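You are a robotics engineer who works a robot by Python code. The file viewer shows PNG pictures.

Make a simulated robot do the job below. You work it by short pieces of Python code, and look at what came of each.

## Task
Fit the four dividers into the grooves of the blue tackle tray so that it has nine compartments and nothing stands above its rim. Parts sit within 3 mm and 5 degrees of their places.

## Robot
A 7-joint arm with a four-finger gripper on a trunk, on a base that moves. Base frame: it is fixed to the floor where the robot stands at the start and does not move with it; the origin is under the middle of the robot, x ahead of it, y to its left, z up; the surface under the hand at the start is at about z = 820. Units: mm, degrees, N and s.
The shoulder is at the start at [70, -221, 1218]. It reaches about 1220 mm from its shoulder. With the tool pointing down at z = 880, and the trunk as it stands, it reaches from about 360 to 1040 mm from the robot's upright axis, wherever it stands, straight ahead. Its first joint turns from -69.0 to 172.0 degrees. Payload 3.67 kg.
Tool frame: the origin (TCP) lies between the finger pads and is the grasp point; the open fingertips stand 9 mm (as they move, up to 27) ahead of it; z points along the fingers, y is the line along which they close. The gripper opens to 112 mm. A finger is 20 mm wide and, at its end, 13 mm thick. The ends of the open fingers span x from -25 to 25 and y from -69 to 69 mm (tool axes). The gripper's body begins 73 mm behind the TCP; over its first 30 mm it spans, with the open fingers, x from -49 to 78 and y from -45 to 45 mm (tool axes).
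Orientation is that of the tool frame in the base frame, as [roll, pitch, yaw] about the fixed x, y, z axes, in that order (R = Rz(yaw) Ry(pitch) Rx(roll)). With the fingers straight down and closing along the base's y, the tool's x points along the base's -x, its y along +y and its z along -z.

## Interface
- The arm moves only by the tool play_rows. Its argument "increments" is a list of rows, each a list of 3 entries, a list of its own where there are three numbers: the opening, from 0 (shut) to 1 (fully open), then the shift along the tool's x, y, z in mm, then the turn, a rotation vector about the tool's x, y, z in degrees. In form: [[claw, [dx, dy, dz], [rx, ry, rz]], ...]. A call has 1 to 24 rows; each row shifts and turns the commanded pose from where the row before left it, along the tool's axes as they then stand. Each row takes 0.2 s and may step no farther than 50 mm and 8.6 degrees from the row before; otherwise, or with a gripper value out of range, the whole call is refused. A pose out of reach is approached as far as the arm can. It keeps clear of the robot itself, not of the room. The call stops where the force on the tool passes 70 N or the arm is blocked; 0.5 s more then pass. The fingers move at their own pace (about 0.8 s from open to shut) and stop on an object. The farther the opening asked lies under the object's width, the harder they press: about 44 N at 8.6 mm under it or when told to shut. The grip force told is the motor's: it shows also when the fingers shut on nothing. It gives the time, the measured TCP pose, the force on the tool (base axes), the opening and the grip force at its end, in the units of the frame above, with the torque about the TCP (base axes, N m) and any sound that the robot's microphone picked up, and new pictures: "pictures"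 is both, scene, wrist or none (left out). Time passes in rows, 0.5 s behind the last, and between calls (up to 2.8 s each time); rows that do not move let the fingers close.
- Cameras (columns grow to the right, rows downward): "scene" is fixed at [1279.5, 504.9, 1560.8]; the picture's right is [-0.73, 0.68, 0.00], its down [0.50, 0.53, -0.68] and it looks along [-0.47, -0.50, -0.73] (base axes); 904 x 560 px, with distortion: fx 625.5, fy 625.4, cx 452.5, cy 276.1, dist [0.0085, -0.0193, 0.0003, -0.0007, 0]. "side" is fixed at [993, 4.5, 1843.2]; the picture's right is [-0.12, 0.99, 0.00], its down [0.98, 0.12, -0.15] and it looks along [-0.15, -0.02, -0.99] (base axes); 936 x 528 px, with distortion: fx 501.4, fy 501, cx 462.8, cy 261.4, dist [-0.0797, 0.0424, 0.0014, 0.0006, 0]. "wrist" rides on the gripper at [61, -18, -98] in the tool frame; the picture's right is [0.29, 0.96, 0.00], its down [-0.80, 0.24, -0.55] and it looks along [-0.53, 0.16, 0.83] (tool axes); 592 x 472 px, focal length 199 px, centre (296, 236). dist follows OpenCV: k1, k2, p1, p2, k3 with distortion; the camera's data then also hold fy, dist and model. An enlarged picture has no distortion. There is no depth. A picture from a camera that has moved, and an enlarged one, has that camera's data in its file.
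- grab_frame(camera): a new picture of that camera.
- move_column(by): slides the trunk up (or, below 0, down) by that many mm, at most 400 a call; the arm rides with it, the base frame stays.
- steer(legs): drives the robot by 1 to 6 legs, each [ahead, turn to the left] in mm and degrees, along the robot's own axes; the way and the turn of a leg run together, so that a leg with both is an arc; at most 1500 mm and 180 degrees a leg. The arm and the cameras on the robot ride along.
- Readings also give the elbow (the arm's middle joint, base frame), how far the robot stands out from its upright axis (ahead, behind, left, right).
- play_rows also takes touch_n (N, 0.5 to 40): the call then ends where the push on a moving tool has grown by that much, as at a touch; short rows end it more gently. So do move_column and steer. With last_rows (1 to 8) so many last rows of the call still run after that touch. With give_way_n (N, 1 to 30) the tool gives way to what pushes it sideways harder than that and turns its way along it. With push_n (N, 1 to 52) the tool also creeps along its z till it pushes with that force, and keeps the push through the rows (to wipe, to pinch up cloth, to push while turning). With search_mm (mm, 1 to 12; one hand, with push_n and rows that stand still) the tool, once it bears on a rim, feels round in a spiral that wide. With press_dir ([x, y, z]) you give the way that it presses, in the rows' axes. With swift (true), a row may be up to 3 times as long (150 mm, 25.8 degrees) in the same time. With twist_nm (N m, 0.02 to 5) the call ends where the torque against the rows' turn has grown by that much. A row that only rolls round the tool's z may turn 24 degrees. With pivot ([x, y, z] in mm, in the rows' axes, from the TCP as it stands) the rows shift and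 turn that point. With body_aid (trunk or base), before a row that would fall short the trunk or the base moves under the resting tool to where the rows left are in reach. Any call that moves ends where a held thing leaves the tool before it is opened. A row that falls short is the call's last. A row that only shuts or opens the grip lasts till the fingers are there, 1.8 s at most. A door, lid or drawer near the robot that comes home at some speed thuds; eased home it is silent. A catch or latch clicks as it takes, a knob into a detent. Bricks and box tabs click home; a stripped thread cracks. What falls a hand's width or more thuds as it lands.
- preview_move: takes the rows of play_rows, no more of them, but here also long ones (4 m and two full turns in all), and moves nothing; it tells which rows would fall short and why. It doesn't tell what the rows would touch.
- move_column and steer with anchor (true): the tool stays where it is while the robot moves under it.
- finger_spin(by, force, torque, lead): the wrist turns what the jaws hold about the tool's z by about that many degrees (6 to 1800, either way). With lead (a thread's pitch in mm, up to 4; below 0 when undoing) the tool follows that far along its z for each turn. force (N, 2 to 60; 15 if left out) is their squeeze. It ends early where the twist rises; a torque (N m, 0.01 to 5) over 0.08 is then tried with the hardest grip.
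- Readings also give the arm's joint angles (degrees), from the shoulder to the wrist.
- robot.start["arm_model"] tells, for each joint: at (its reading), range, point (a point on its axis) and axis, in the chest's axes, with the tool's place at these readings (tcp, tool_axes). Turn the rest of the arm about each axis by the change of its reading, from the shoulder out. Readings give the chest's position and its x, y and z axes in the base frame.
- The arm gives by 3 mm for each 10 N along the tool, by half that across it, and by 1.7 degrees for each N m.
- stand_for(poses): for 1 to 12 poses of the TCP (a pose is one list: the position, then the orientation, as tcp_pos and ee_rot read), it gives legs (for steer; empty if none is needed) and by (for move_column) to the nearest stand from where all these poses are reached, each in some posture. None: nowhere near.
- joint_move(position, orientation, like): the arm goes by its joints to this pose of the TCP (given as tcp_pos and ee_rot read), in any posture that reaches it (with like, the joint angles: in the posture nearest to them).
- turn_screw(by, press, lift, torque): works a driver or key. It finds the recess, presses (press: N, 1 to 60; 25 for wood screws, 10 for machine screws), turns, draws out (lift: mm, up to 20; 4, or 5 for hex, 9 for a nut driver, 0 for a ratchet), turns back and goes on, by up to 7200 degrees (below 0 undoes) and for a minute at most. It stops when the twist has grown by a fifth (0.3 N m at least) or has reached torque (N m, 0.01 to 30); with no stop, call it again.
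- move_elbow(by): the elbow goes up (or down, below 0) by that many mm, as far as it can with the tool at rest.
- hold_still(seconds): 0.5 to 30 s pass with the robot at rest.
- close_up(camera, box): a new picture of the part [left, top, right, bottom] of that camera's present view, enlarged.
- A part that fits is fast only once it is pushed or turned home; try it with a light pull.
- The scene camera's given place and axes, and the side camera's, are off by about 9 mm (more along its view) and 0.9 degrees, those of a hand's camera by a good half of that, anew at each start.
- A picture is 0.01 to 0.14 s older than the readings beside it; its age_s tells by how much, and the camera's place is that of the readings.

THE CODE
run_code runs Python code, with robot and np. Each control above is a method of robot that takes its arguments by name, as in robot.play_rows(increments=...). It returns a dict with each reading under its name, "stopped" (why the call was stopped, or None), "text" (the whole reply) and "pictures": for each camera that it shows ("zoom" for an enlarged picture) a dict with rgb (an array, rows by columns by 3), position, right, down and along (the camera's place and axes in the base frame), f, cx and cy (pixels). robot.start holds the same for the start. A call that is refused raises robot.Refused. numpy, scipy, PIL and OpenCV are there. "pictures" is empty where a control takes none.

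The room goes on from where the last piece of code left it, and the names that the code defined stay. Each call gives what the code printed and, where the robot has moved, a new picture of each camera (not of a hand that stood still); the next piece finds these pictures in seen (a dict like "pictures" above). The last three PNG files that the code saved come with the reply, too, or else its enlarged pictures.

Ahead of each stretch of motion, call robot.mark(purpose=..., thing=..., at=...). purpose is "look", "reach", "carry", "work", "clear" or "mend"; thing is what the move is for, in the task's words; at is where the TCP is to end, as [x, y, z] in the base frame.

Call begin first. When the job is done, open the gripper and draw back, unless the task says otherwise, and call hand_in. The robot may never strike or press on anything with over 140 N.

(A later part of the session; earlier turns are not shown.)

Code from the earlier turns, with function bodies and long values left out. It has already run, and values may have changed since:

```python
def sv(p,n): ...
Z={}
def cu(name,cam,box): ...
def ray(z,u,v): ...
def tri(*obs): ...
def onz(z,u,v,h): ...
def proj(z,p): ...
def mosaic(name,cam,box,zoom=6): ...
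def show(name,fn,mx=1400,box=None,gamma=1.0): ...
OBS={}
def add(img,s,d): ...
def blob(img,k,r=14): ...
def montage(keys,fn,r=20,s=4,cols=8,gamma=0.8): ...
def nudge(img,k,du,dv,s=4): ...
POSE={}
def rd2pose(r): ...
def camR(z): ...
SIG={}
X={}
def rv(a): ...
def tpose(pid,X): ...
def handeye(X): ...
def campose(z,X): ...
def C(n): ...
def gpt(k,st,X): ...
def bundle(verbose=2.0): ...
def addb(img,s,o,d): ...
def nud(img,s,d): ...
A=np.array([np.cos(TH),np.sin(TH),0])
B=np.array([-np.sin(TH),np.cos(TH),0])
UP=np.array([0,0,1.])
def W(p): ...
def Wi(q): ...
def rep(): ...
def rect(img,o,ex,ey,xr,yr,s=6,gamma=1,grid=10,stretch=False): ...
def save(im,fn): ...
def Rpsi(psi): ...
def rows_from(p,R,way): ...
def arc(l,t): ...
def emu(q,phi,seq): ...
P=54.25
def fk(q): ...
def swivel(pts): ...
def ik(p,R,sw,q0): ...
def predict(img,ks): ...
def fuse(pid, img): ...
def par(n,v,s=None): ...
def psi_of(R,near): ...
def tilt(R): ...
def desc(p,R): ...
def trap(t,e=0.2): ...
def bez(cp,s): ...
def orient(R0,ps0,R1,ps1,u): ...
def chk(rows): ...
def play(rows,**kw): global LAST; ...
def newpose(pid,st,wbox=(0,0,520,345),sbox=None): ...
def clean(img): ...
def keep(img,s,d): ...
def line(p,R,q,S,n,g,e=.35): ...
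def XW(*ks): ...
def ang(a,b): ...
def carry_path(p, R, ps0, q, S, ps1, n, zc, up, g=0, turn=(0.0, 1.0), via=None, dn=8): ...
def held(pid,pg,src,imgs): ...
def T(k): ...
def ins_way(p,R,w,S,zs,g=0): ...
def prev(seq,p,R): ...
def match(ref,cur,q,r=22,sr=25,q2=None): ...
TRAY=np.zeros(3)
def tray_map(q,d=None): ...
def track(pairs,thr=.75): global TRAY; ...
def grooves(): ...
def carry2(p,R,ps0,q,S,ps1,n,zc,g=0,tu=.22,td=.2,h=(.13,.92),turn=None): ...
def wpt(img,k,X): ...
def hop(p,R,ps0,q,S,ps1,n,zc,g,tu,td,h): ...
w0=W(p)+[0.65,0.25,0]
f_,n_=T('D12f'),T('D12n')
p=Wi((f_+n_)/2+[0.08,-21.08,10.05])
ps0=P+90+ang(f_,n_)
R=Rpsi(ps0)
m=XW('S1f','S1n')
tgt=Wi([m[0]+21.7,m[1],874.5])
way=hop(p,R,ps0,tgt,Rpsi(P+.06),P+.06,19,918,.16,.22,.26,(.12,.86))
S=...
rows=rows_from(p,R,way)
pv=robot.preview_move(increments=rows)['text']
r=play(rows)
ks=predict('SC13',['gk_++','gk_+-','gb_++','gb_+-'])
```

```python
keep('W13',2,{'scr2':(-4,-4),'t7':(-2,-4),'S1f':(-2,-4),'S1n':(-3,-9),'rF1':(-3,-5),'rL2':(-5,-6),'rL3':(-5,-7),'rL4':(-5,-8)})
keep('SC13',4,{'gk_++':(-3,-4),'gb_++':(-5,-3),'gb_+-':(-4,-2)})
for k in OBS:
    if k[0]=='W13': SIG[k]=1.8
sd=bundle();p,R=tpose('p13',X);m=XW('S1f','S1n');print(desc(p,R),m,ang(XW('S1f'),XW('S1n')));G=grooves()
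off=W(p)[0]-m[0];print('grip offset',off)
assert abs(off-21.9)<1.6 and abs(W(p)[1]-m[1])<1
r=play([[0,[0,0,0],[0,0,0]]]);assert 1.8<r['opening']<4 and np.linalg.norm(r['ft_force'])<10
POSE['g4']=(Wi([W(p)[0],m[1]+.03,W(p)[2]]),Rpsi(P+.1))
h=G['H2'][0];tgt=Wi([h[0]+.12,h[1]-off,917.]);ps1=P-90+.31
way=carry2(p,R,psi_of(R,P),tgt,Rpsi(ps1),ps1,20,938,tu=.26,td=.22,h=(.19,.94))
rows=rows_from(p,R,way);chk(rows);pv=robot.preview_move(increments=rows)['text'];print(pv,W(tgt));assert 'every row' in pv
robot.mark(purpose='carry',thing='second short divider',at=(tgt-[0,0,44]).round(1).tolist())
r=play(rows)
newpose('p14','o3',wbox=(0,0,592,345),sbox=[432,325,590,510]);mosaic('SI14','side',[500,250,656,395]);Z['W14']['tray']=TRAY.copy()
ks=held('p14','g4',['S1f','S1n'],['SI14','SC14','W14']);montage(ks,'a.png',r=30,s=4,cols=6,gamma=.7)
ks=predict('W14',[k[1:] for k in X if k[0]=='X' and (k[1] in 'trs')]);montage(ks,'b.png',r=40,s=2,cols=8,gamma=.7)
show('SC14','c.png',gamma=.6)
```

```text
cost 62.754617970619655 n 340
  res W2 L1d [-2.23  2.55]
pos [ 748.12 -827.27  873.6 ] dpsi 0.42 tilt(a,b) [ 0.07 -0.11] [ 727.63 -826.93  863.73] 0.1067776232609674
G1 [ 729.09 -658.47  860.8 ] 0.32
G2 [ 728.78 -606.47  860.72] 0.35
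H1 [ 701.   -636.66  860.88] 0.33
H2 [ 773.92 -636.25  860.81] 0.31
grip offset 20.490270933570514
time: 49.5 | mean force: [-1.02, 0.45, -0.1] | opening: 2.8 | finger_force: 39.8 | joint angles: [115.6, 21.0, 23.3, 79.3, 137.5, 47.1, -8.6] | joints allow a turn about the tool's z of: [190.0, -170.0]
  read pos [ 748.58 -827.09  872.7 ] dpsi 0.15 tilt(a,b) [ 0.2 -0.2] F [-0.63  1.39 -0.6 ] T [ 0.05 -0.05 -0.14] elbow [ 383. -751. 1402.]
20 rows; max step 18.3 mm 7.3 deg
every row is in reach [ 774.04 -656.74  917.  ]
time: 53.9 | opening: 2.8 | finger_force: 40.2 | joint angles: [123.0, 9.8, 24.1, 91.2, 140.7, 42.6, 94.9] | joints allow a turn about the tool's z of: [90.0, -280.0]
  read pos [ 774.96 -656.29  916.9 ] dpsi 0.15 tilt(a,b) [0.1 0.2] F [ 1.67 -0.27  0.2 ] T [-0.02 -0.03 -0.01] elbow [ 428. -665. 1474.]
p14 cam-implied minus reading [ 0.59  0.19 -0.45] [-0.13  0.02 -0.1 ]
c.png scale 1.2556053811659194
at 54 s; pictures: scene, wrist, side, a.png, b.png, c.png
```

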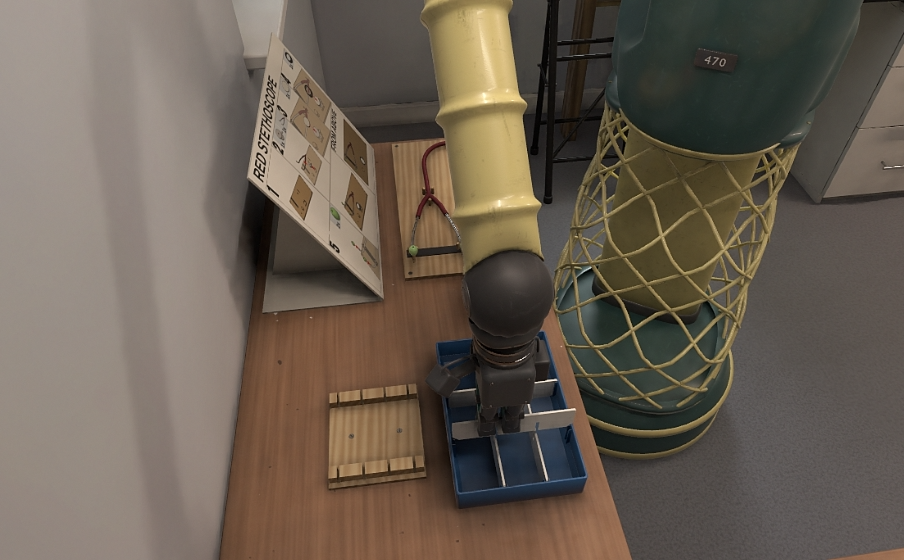

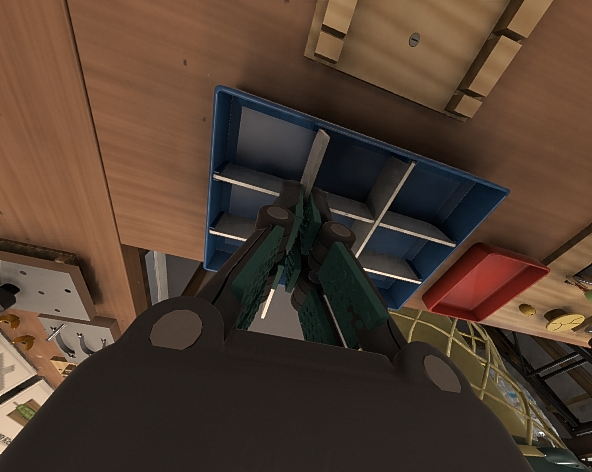

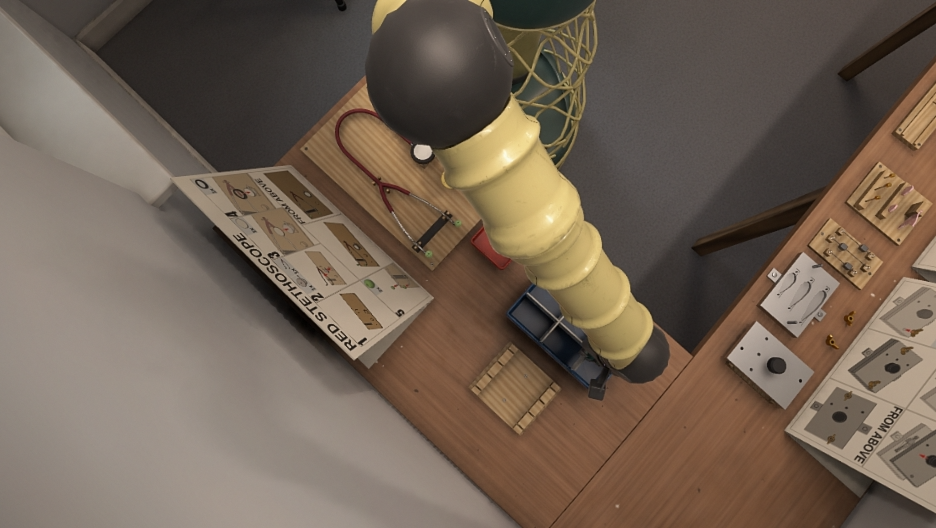

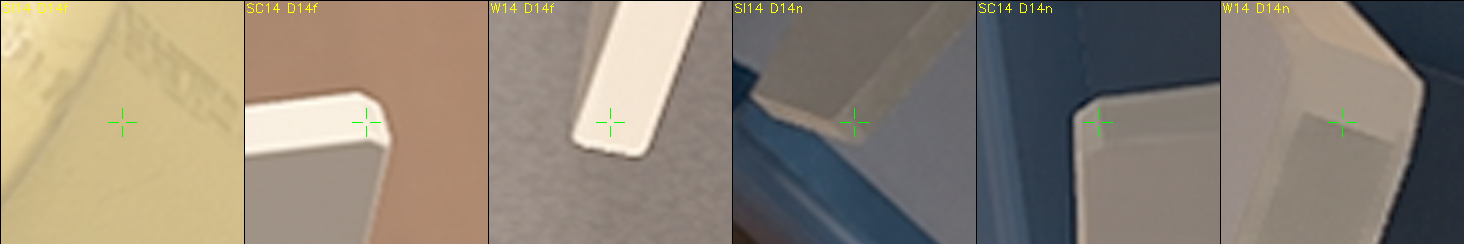

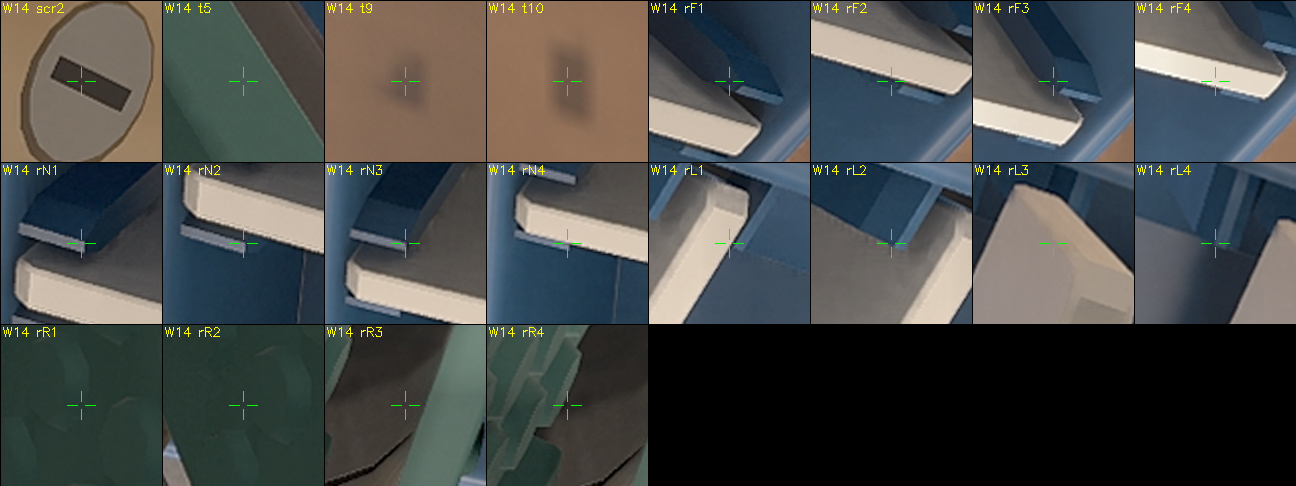

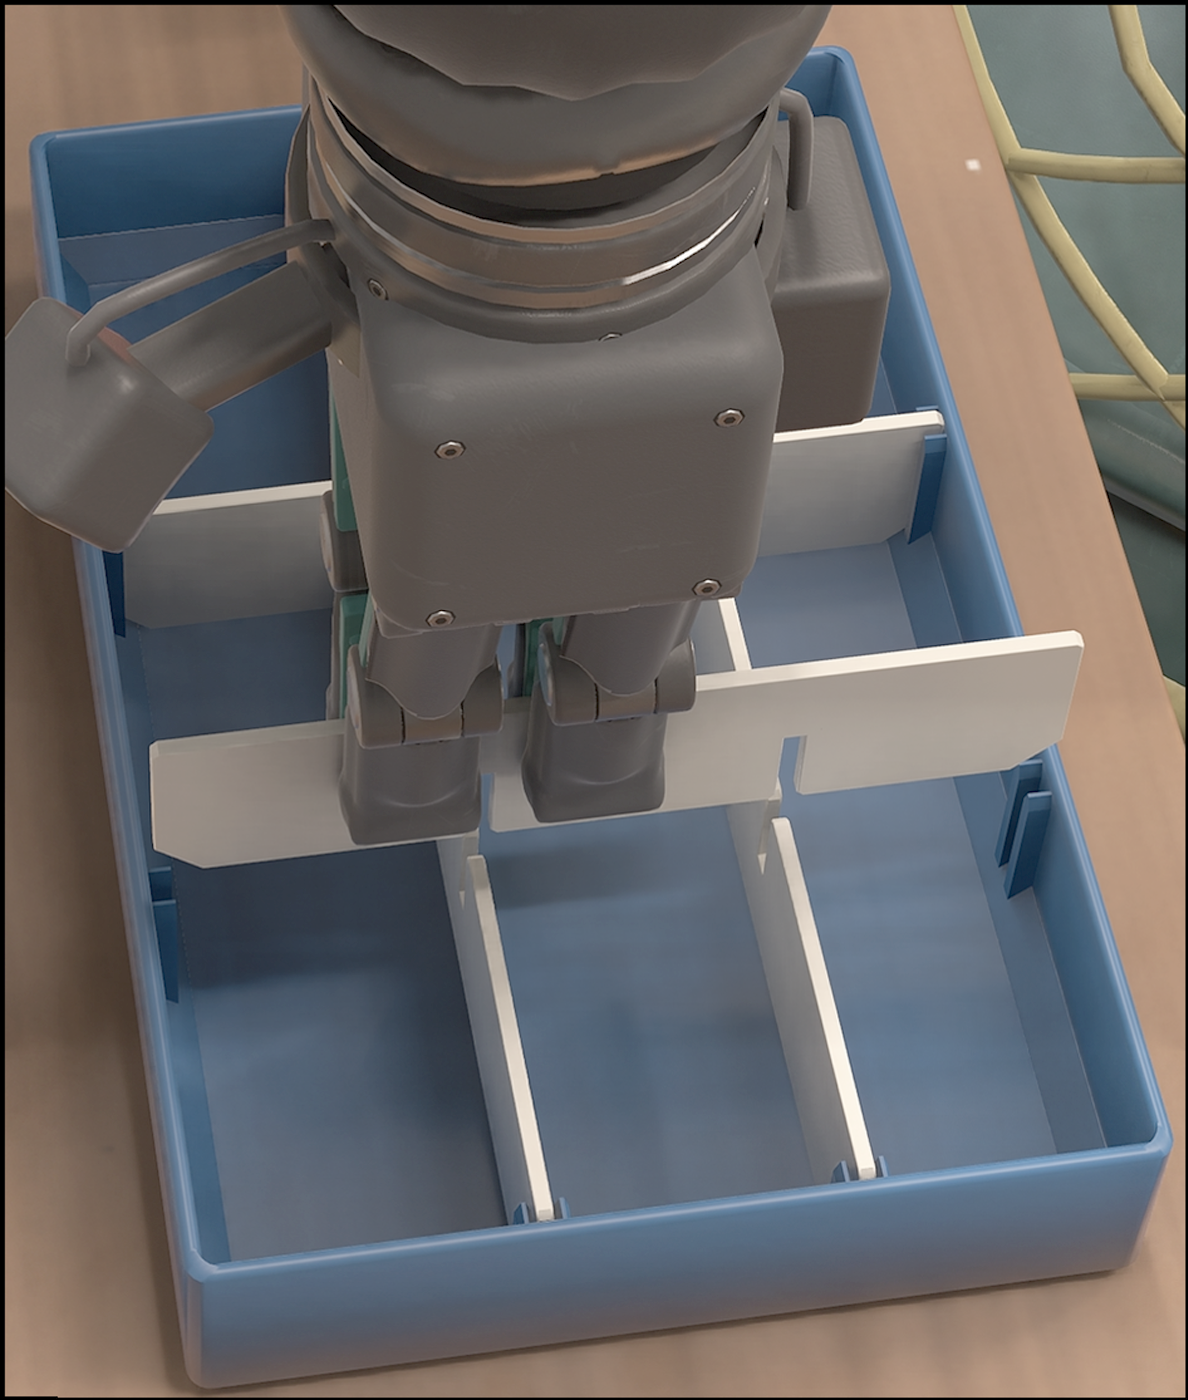

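```python
OBS.pop(('SI14','D14f'))
for a in [('SC14','D14f',-4,-7),('W14','D14f',-2,29),('SI14','D14n',4,1),('SC14','D14n',0,-2),('W14','D14n',7,8)]: nudge(*a,4)
keep('W14',2,{'D14n':(0,0),'D14f':(0,0),'scr2':(8,2),'t9':(3,5),'t10':(4,2),'rF1':(6,8),'rF2':(9,8),'rF3':(9,9),'rF4':(8,10),'rN1':(2,3),'rN2':(2,4),'rN3':(0,4),'rN4':(2,5),'rL2':(8,3)})
for k in OBS:
    if k[0]=='W14' and k[1][0]!='D': SIG[k]=1.5
add('SC14',1.255605,{'gs_+-':(441,620),'gs_--':(707,588)})
sd=bundle();G=grooves();p,R=tpose('p14',X);print(desc(p,R));f_,n_=T('D14f'),T('D14n');print((f_+n_)/2,ang(f_,n_))
save(rect('SC14',Wi([(f_[0]+n_[0])/2+1.4,0,0]),B,UP,(-720,-550),(850,920),s=8,gamma=.7),'a.png')
```

```text
cost 65.29572841697578 n 359
  res W2 L1d [-2.23  2.55]
G1 [ 729.1  -658.47  860.85] 0.31
G2 [ 728.78 -606.48  860.8 ] 0.35
H1 [ 701.01 -636.67  860.94] 0.32
H2 [ 773.92 -636.26  860.87] 0.31
pos [ 775.34 -656.36  916.19] dpsi 0.12 tilt(a,b) [-0.04  0.14]
D14f [ 775.06 -560.91  907.61] 0.03
D14n [ 775.43 -711.33  907.39] 0.04
[ 775.24 -636.12  907.5 ] 0.14322131233703317
at 54 s; pictures: a.png
```

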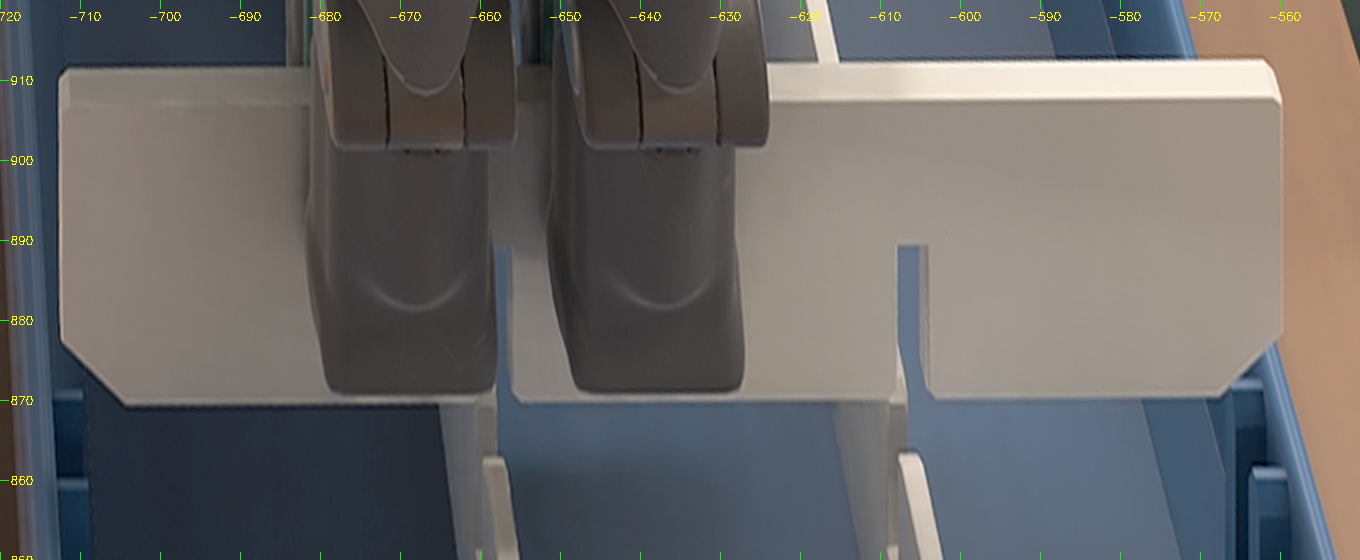

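```python
S=Rpsi(P-90+.26);w0=W(p)+[-1.15,-0.1,0]
way=ins_way(p,R,w0,S,[908,904,900,896,892,888,883,878,874,871.5,869.5,867.5,866,864.8])
rows=rows_from(p,R,way);chk(rows)
r=play(rows,touch_n=12)
newpose('p15','o3',wbox=(240,90,370,340),sbox=[432,325,590,510]);mosaic('SI15','side',[500,250,656,395])
X['XS1F']=X['XD14f'];X['XS1N']=X['XD14n']
ks=held('p15','p14',['S1F','S1N'],['SI15','SC15','W15']);X.pop('XS1F');X.pop('XS1N');montage(ks,'a.png',r=30,s=4,cols=6,gamma=.7)
show('SC15','b.png',gamma=.6)
```

```text
15 rows; max step 5.0 mm 0.1 deg
time: 57.5 | opening: 2.8 | finger_force: 40.2 | joint angles: [119.5, 9.1, 23.3, 90.2, 139.2, 39.8, 95.8] | joints allow a turn about the tool's z of: [90.0, -280.0] | stopped in row 15: the force on the tool changed by as much as was asked; the commanded pose now lies on the row's line, as far along as the tool got
  read pos [ 773.79 -656.89  872.5 ] dpsi 0.15 tilt(a,b) [-0.   0.1] F [-0.8   0.78  2.6 ] T [-0.04  0.02  0.02] elbow [ 447. -669. 1447.]
p15 cam-implied minus reading [ 2.26  0.63 -0.94] [-0.07 -0.04  0.09]
b.png scale 1.2556053811659194
at 57 s; pictures: scene, wrist, side, a.png, b.png
```

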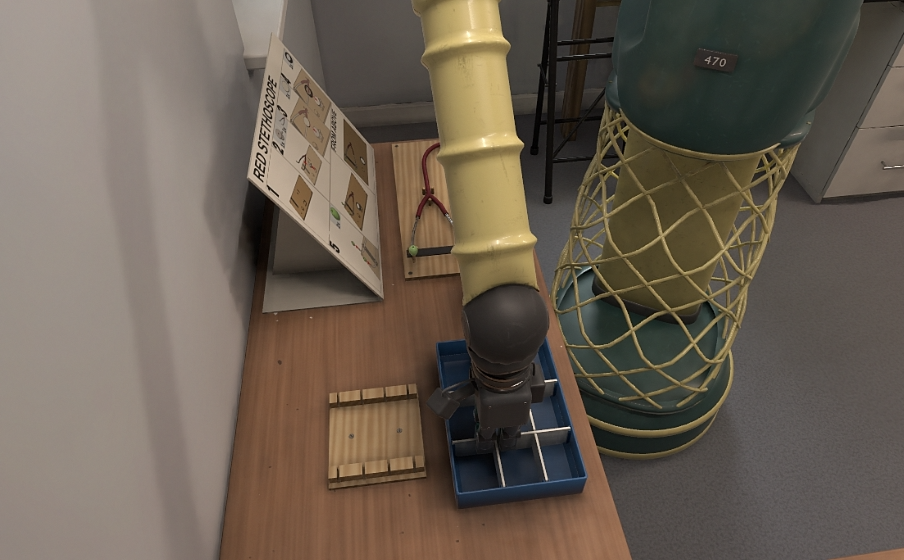

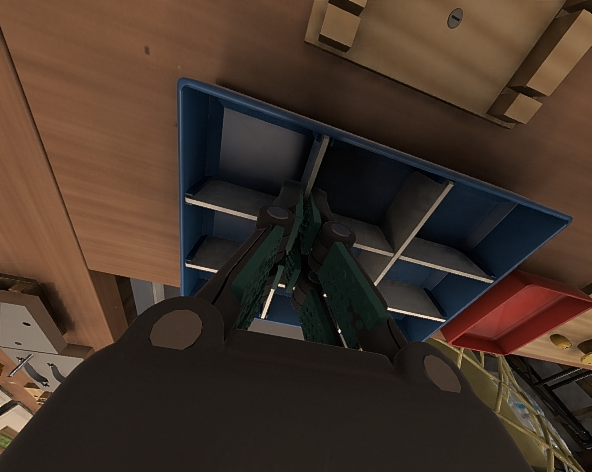

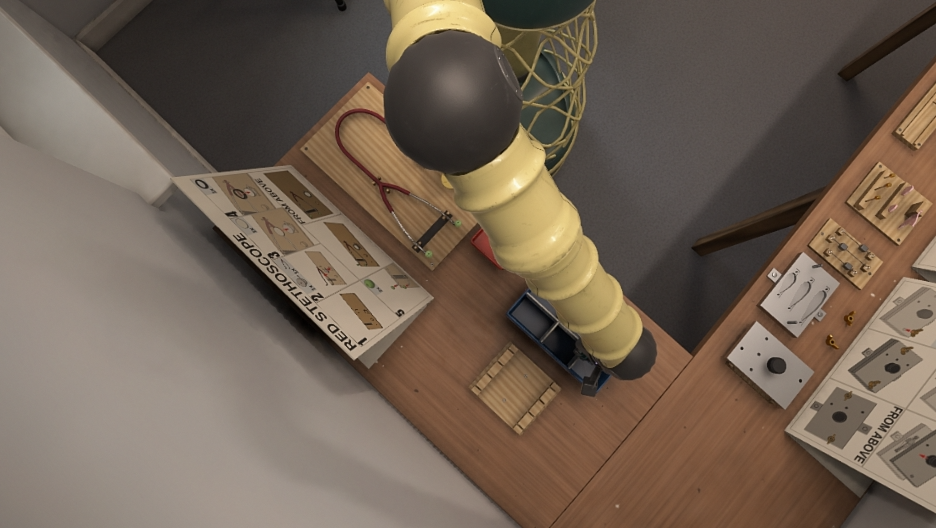

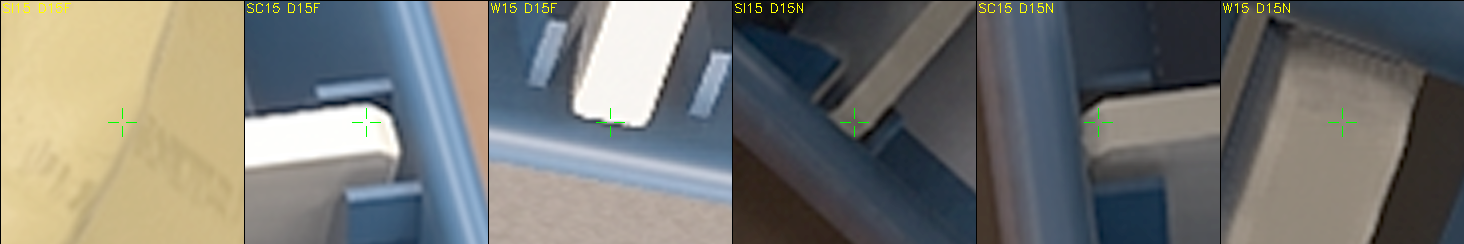

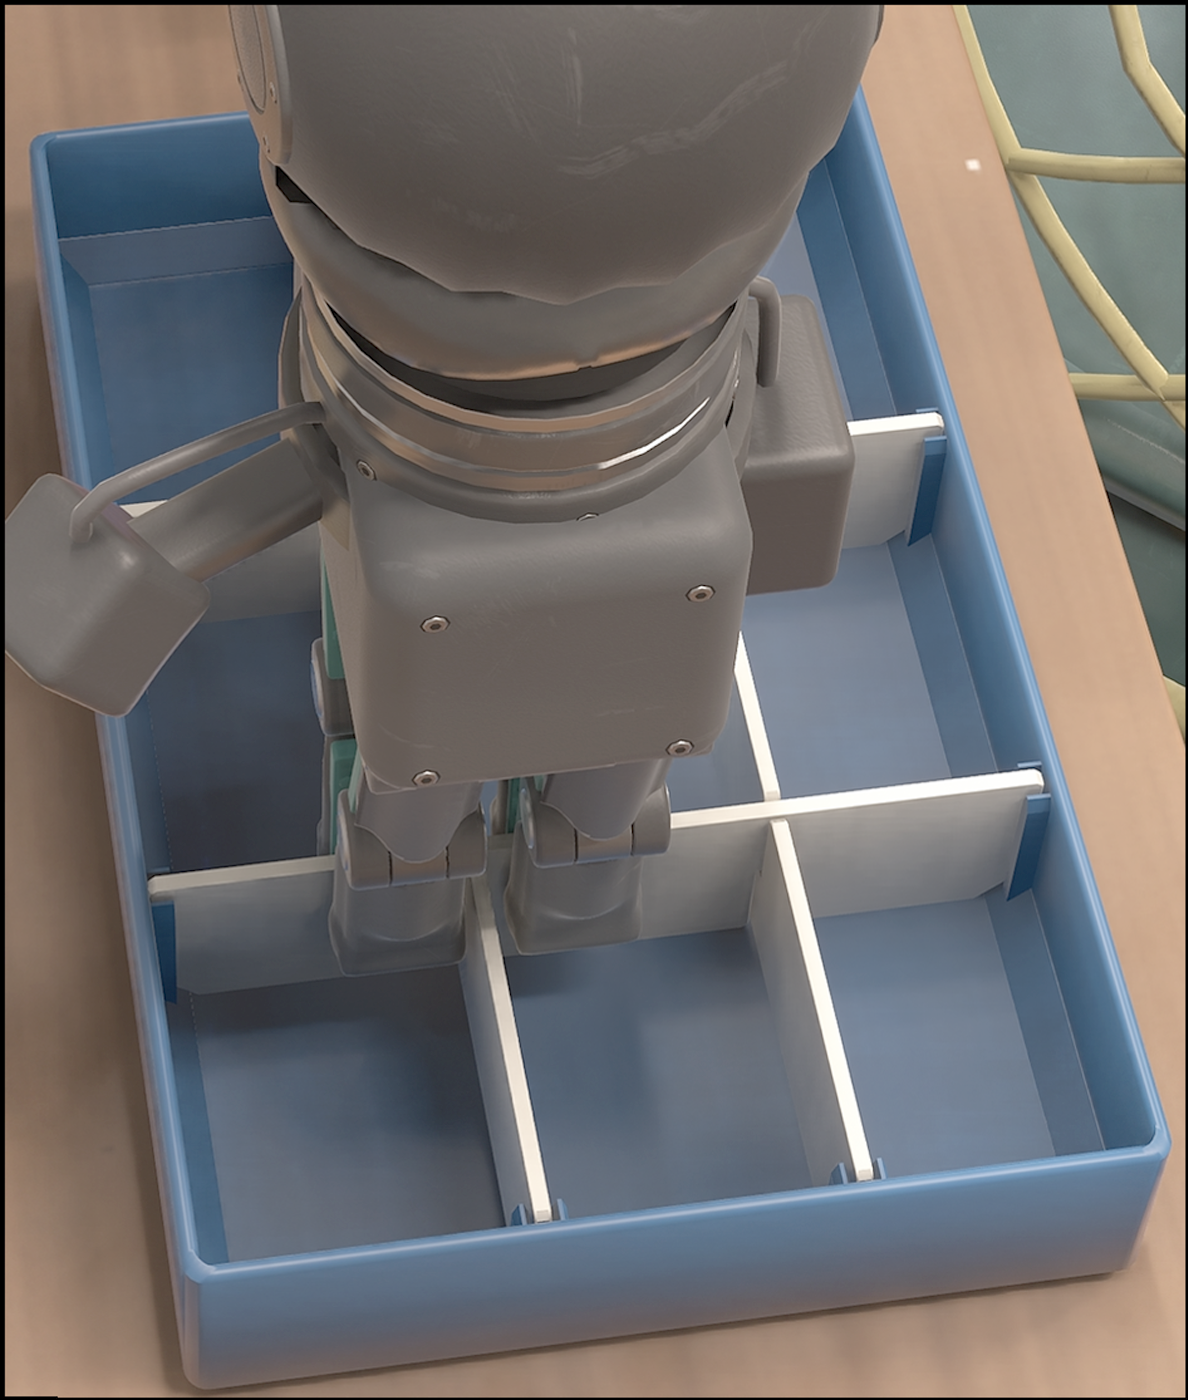

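```python
for k in [k for k in OBS if k[1][:3]=='D15']: OBS.pop(k)
p,R=tpose('p15',X);tgt=Wi([560,-655,1020]);n=12;t=np.arange(1,n+1)/n
c=np.vstack([np.linspace(p,p+[0,0,25],20)[:-1],bez([p+[0,0,25],p+[0,0,130],tgt],np.linspace(0,1,200))]);L=np.r_[0,np.cumsum(np.linalg.norm(np.diff(c,axis=0),axis=1))]
pos=np.stack([np.interp(trap(t,.35)*L[-1],L,c[:,j]) for j in range(3)],1)
g=.16+.84*np.clip((pos[:,2]-935)/60,0,1)
rows=rows_from(p,R,[(gg,q,R) for gg,q in zip(g,pos)]);chk(rows);pv=robot.preview_move(increments=rows)['text'];print(pv);assert 'every row' in pv
robot.mark(purpose='clear',thing='second short divider',at=tgt.round(1).tolist())
r=play([[.16,[0,0,0],[0,0,0]]]);assert r['opening']>12
r=play(rows)
mosaic('SI16','side',[500,250,656,395]);mosaic('ST16','scene',[432,325,590,510])
track([('SC0','ST16'),('SI0','SI16')],thr=.7);G=grooves()
ks=[]
for n_,(c_,an) in G.items():
    d=rv([0,0,an])@(np.array([110.3,0,0]) if n_[0]=='G' else np.array([0,75.4,0]))
    for s_ in(-1,1):
        q=Wi([*(c_+s_*d)[:2],862.6])
        for i in('SI16','ST16'): OBS[(i,'E'+n_+'-+'[s_>0])]=proj(C(i),q);ks.append((i,'E'+n_+'-+'[s_>0]))
montage(ks,'a.png',r=20,s=4,cols=8,gamma=.7)
show('ST16','b.png',gamma=.6)
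save(rect('SI16',Wi([0,0,862.4]),A,B,(605,850),(-720,-550),s=5.6,gamma=.7),'c.png')
```

```text
12 rows; max step 38.0 mm 0.0 deg
every row is in reach
time: 58.1 | mean force: [-0.24, -0.06, 0.72] | opening: 18.3 | finger_force: 0.1 | joint angles: [119.4, 9.1, 23.3, 90.1, 139.2, 39.8, 95.8] | joints allow a turn about the tool's z of: [90.0, -280.0]
  read pos [ 774.1  -656.29  870.3 ] dpsi 0.15 tilt(a,b) [-0.   0.2] F [-0.41 -0.29  0.2 ] T [-0.02  0.01  0.  ] elbow [ 450. -664. 1445.]
time: 60.9 | opening: 112.1 | finger_force: 0.1 | joint angles: [146.4, 20.9, 14.6, 121.4, 134.5, 37.0, 98.1] | joints allow a turn about the tool's z of: [100.0, -290.0]
  read pos [ 558.03 -654.49 1019.6 ] dpsi 0.25 tilt(a,b) [-0.1  0.1] F [-0.62  0.17 -0.3 ] T [-0.02 -0.03  0.  ] elbow [ 248. -670. 1609.]
tray shift [ 1.61 -0.56  0.09] n 6 median res 0.09
G1 [ 729.28 -658.68  860.85] 0.2
G2 [ 729.07 -606.69  860.8 ] 0.24
H1 [ 701.23 -636.83  860.94] 0.21
H2 [ 774.15 -636.56  860.87] 0.2
b.png scale 1.2556053811659194
at 61 s; pictures: scene, wrist, side, a.png, b.png, c.png
```

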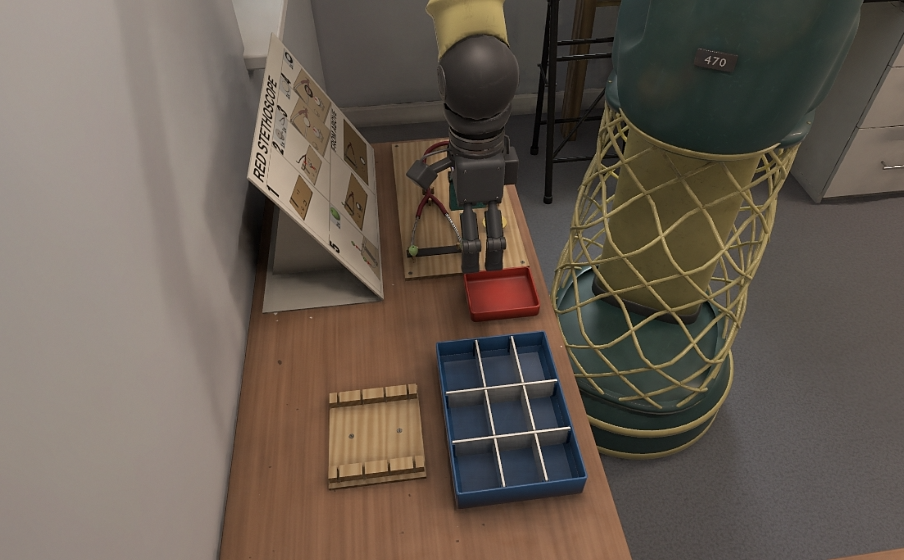

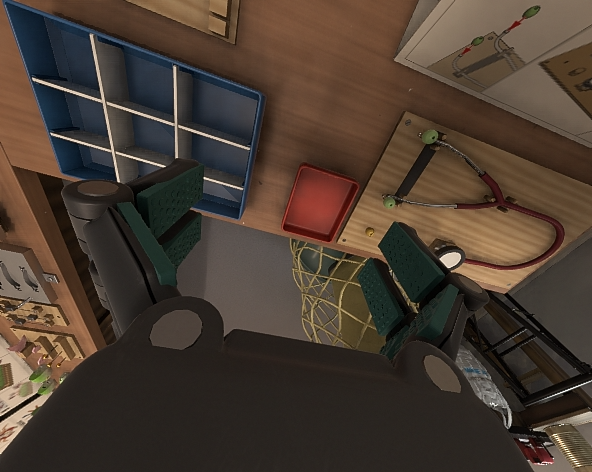

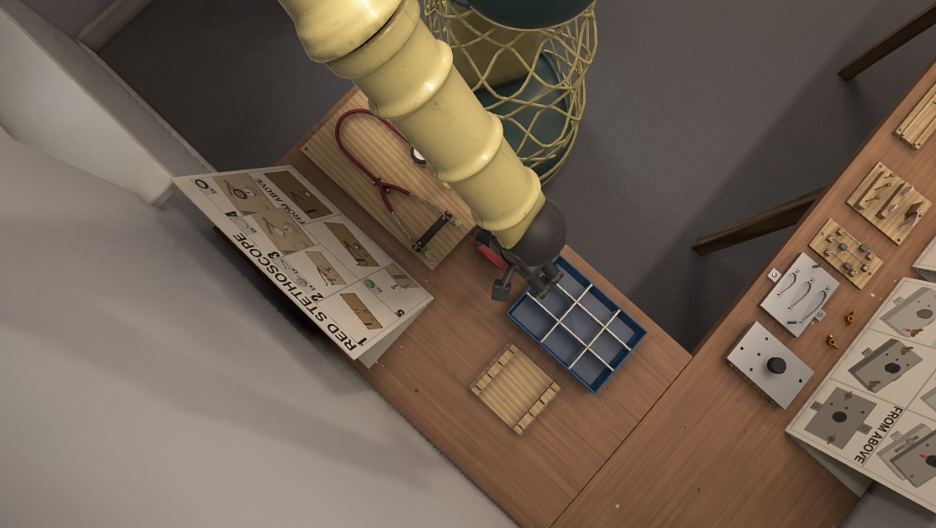

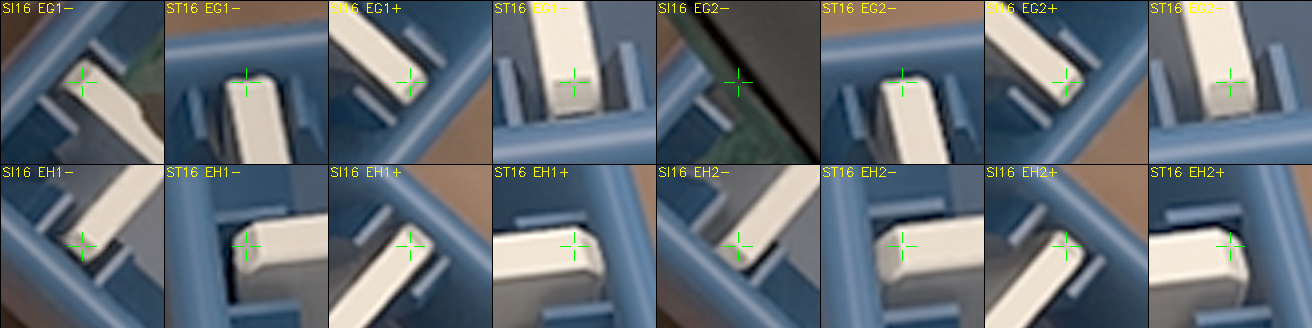

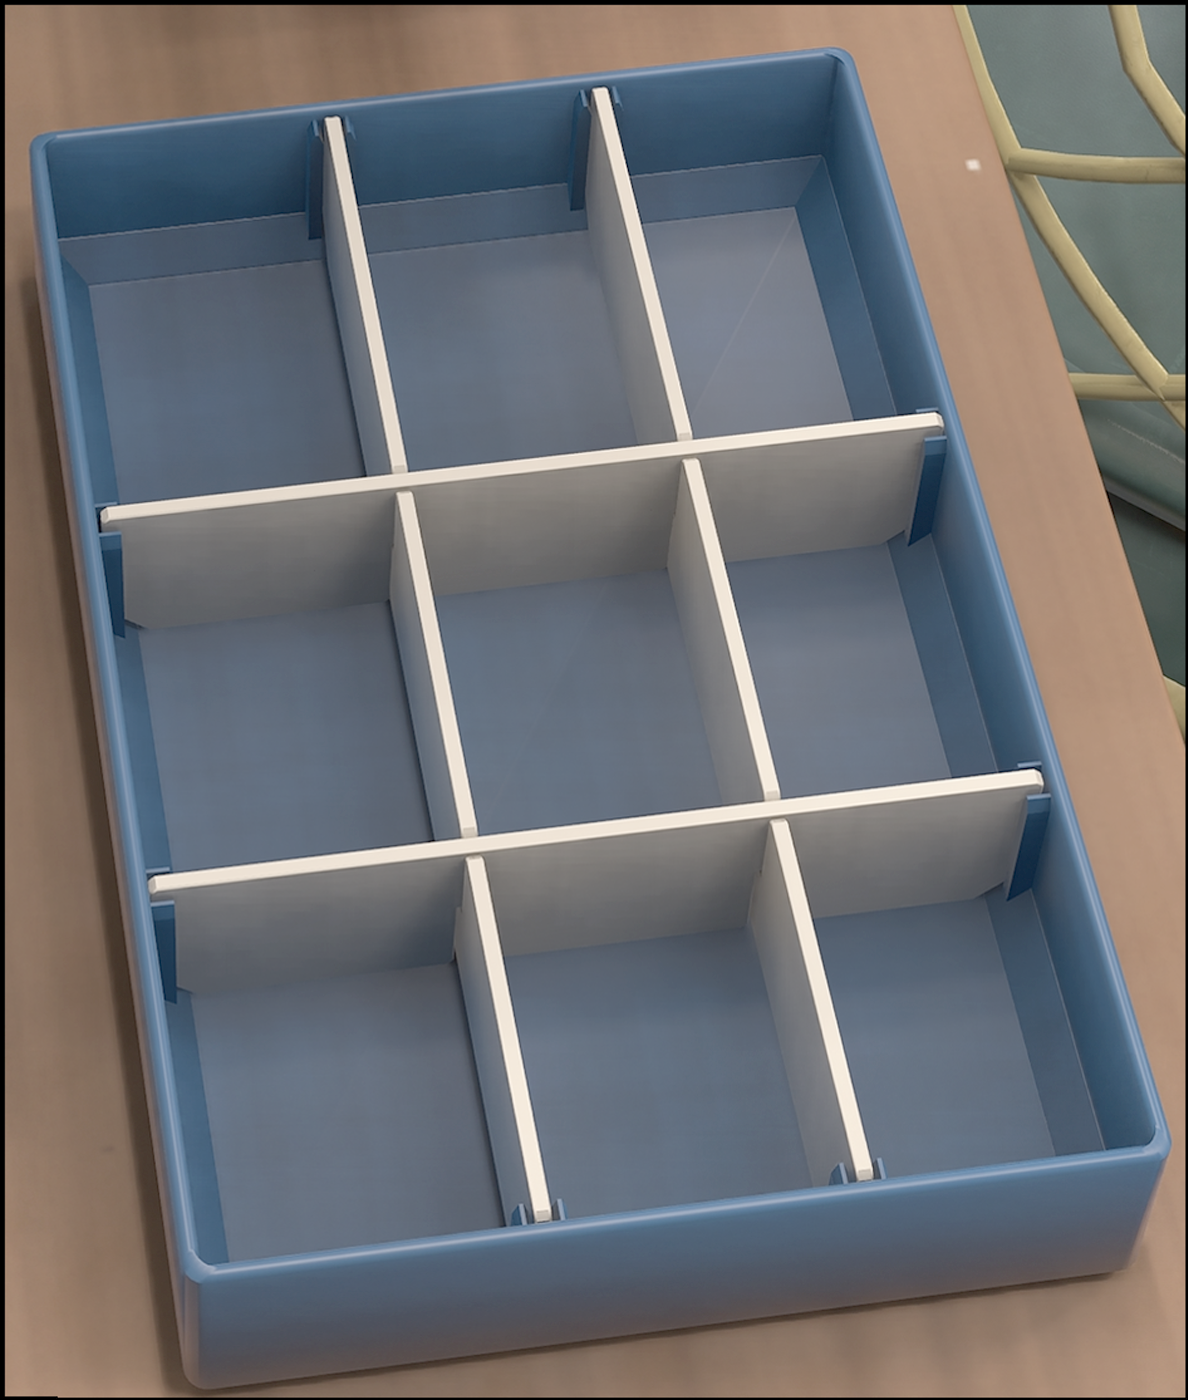

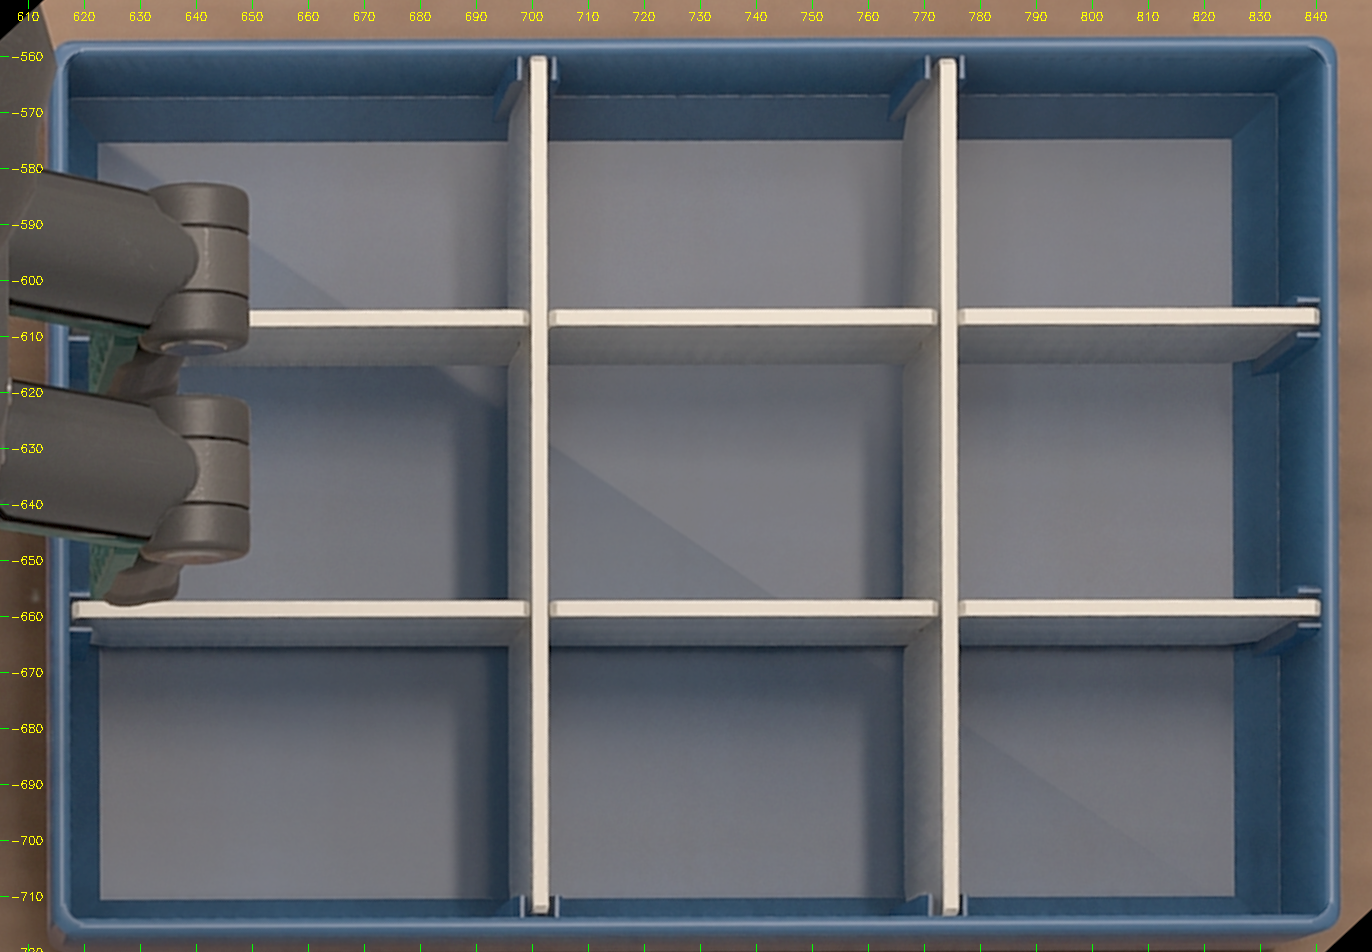

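Request:
hand_in()

```text
Handed in.
```

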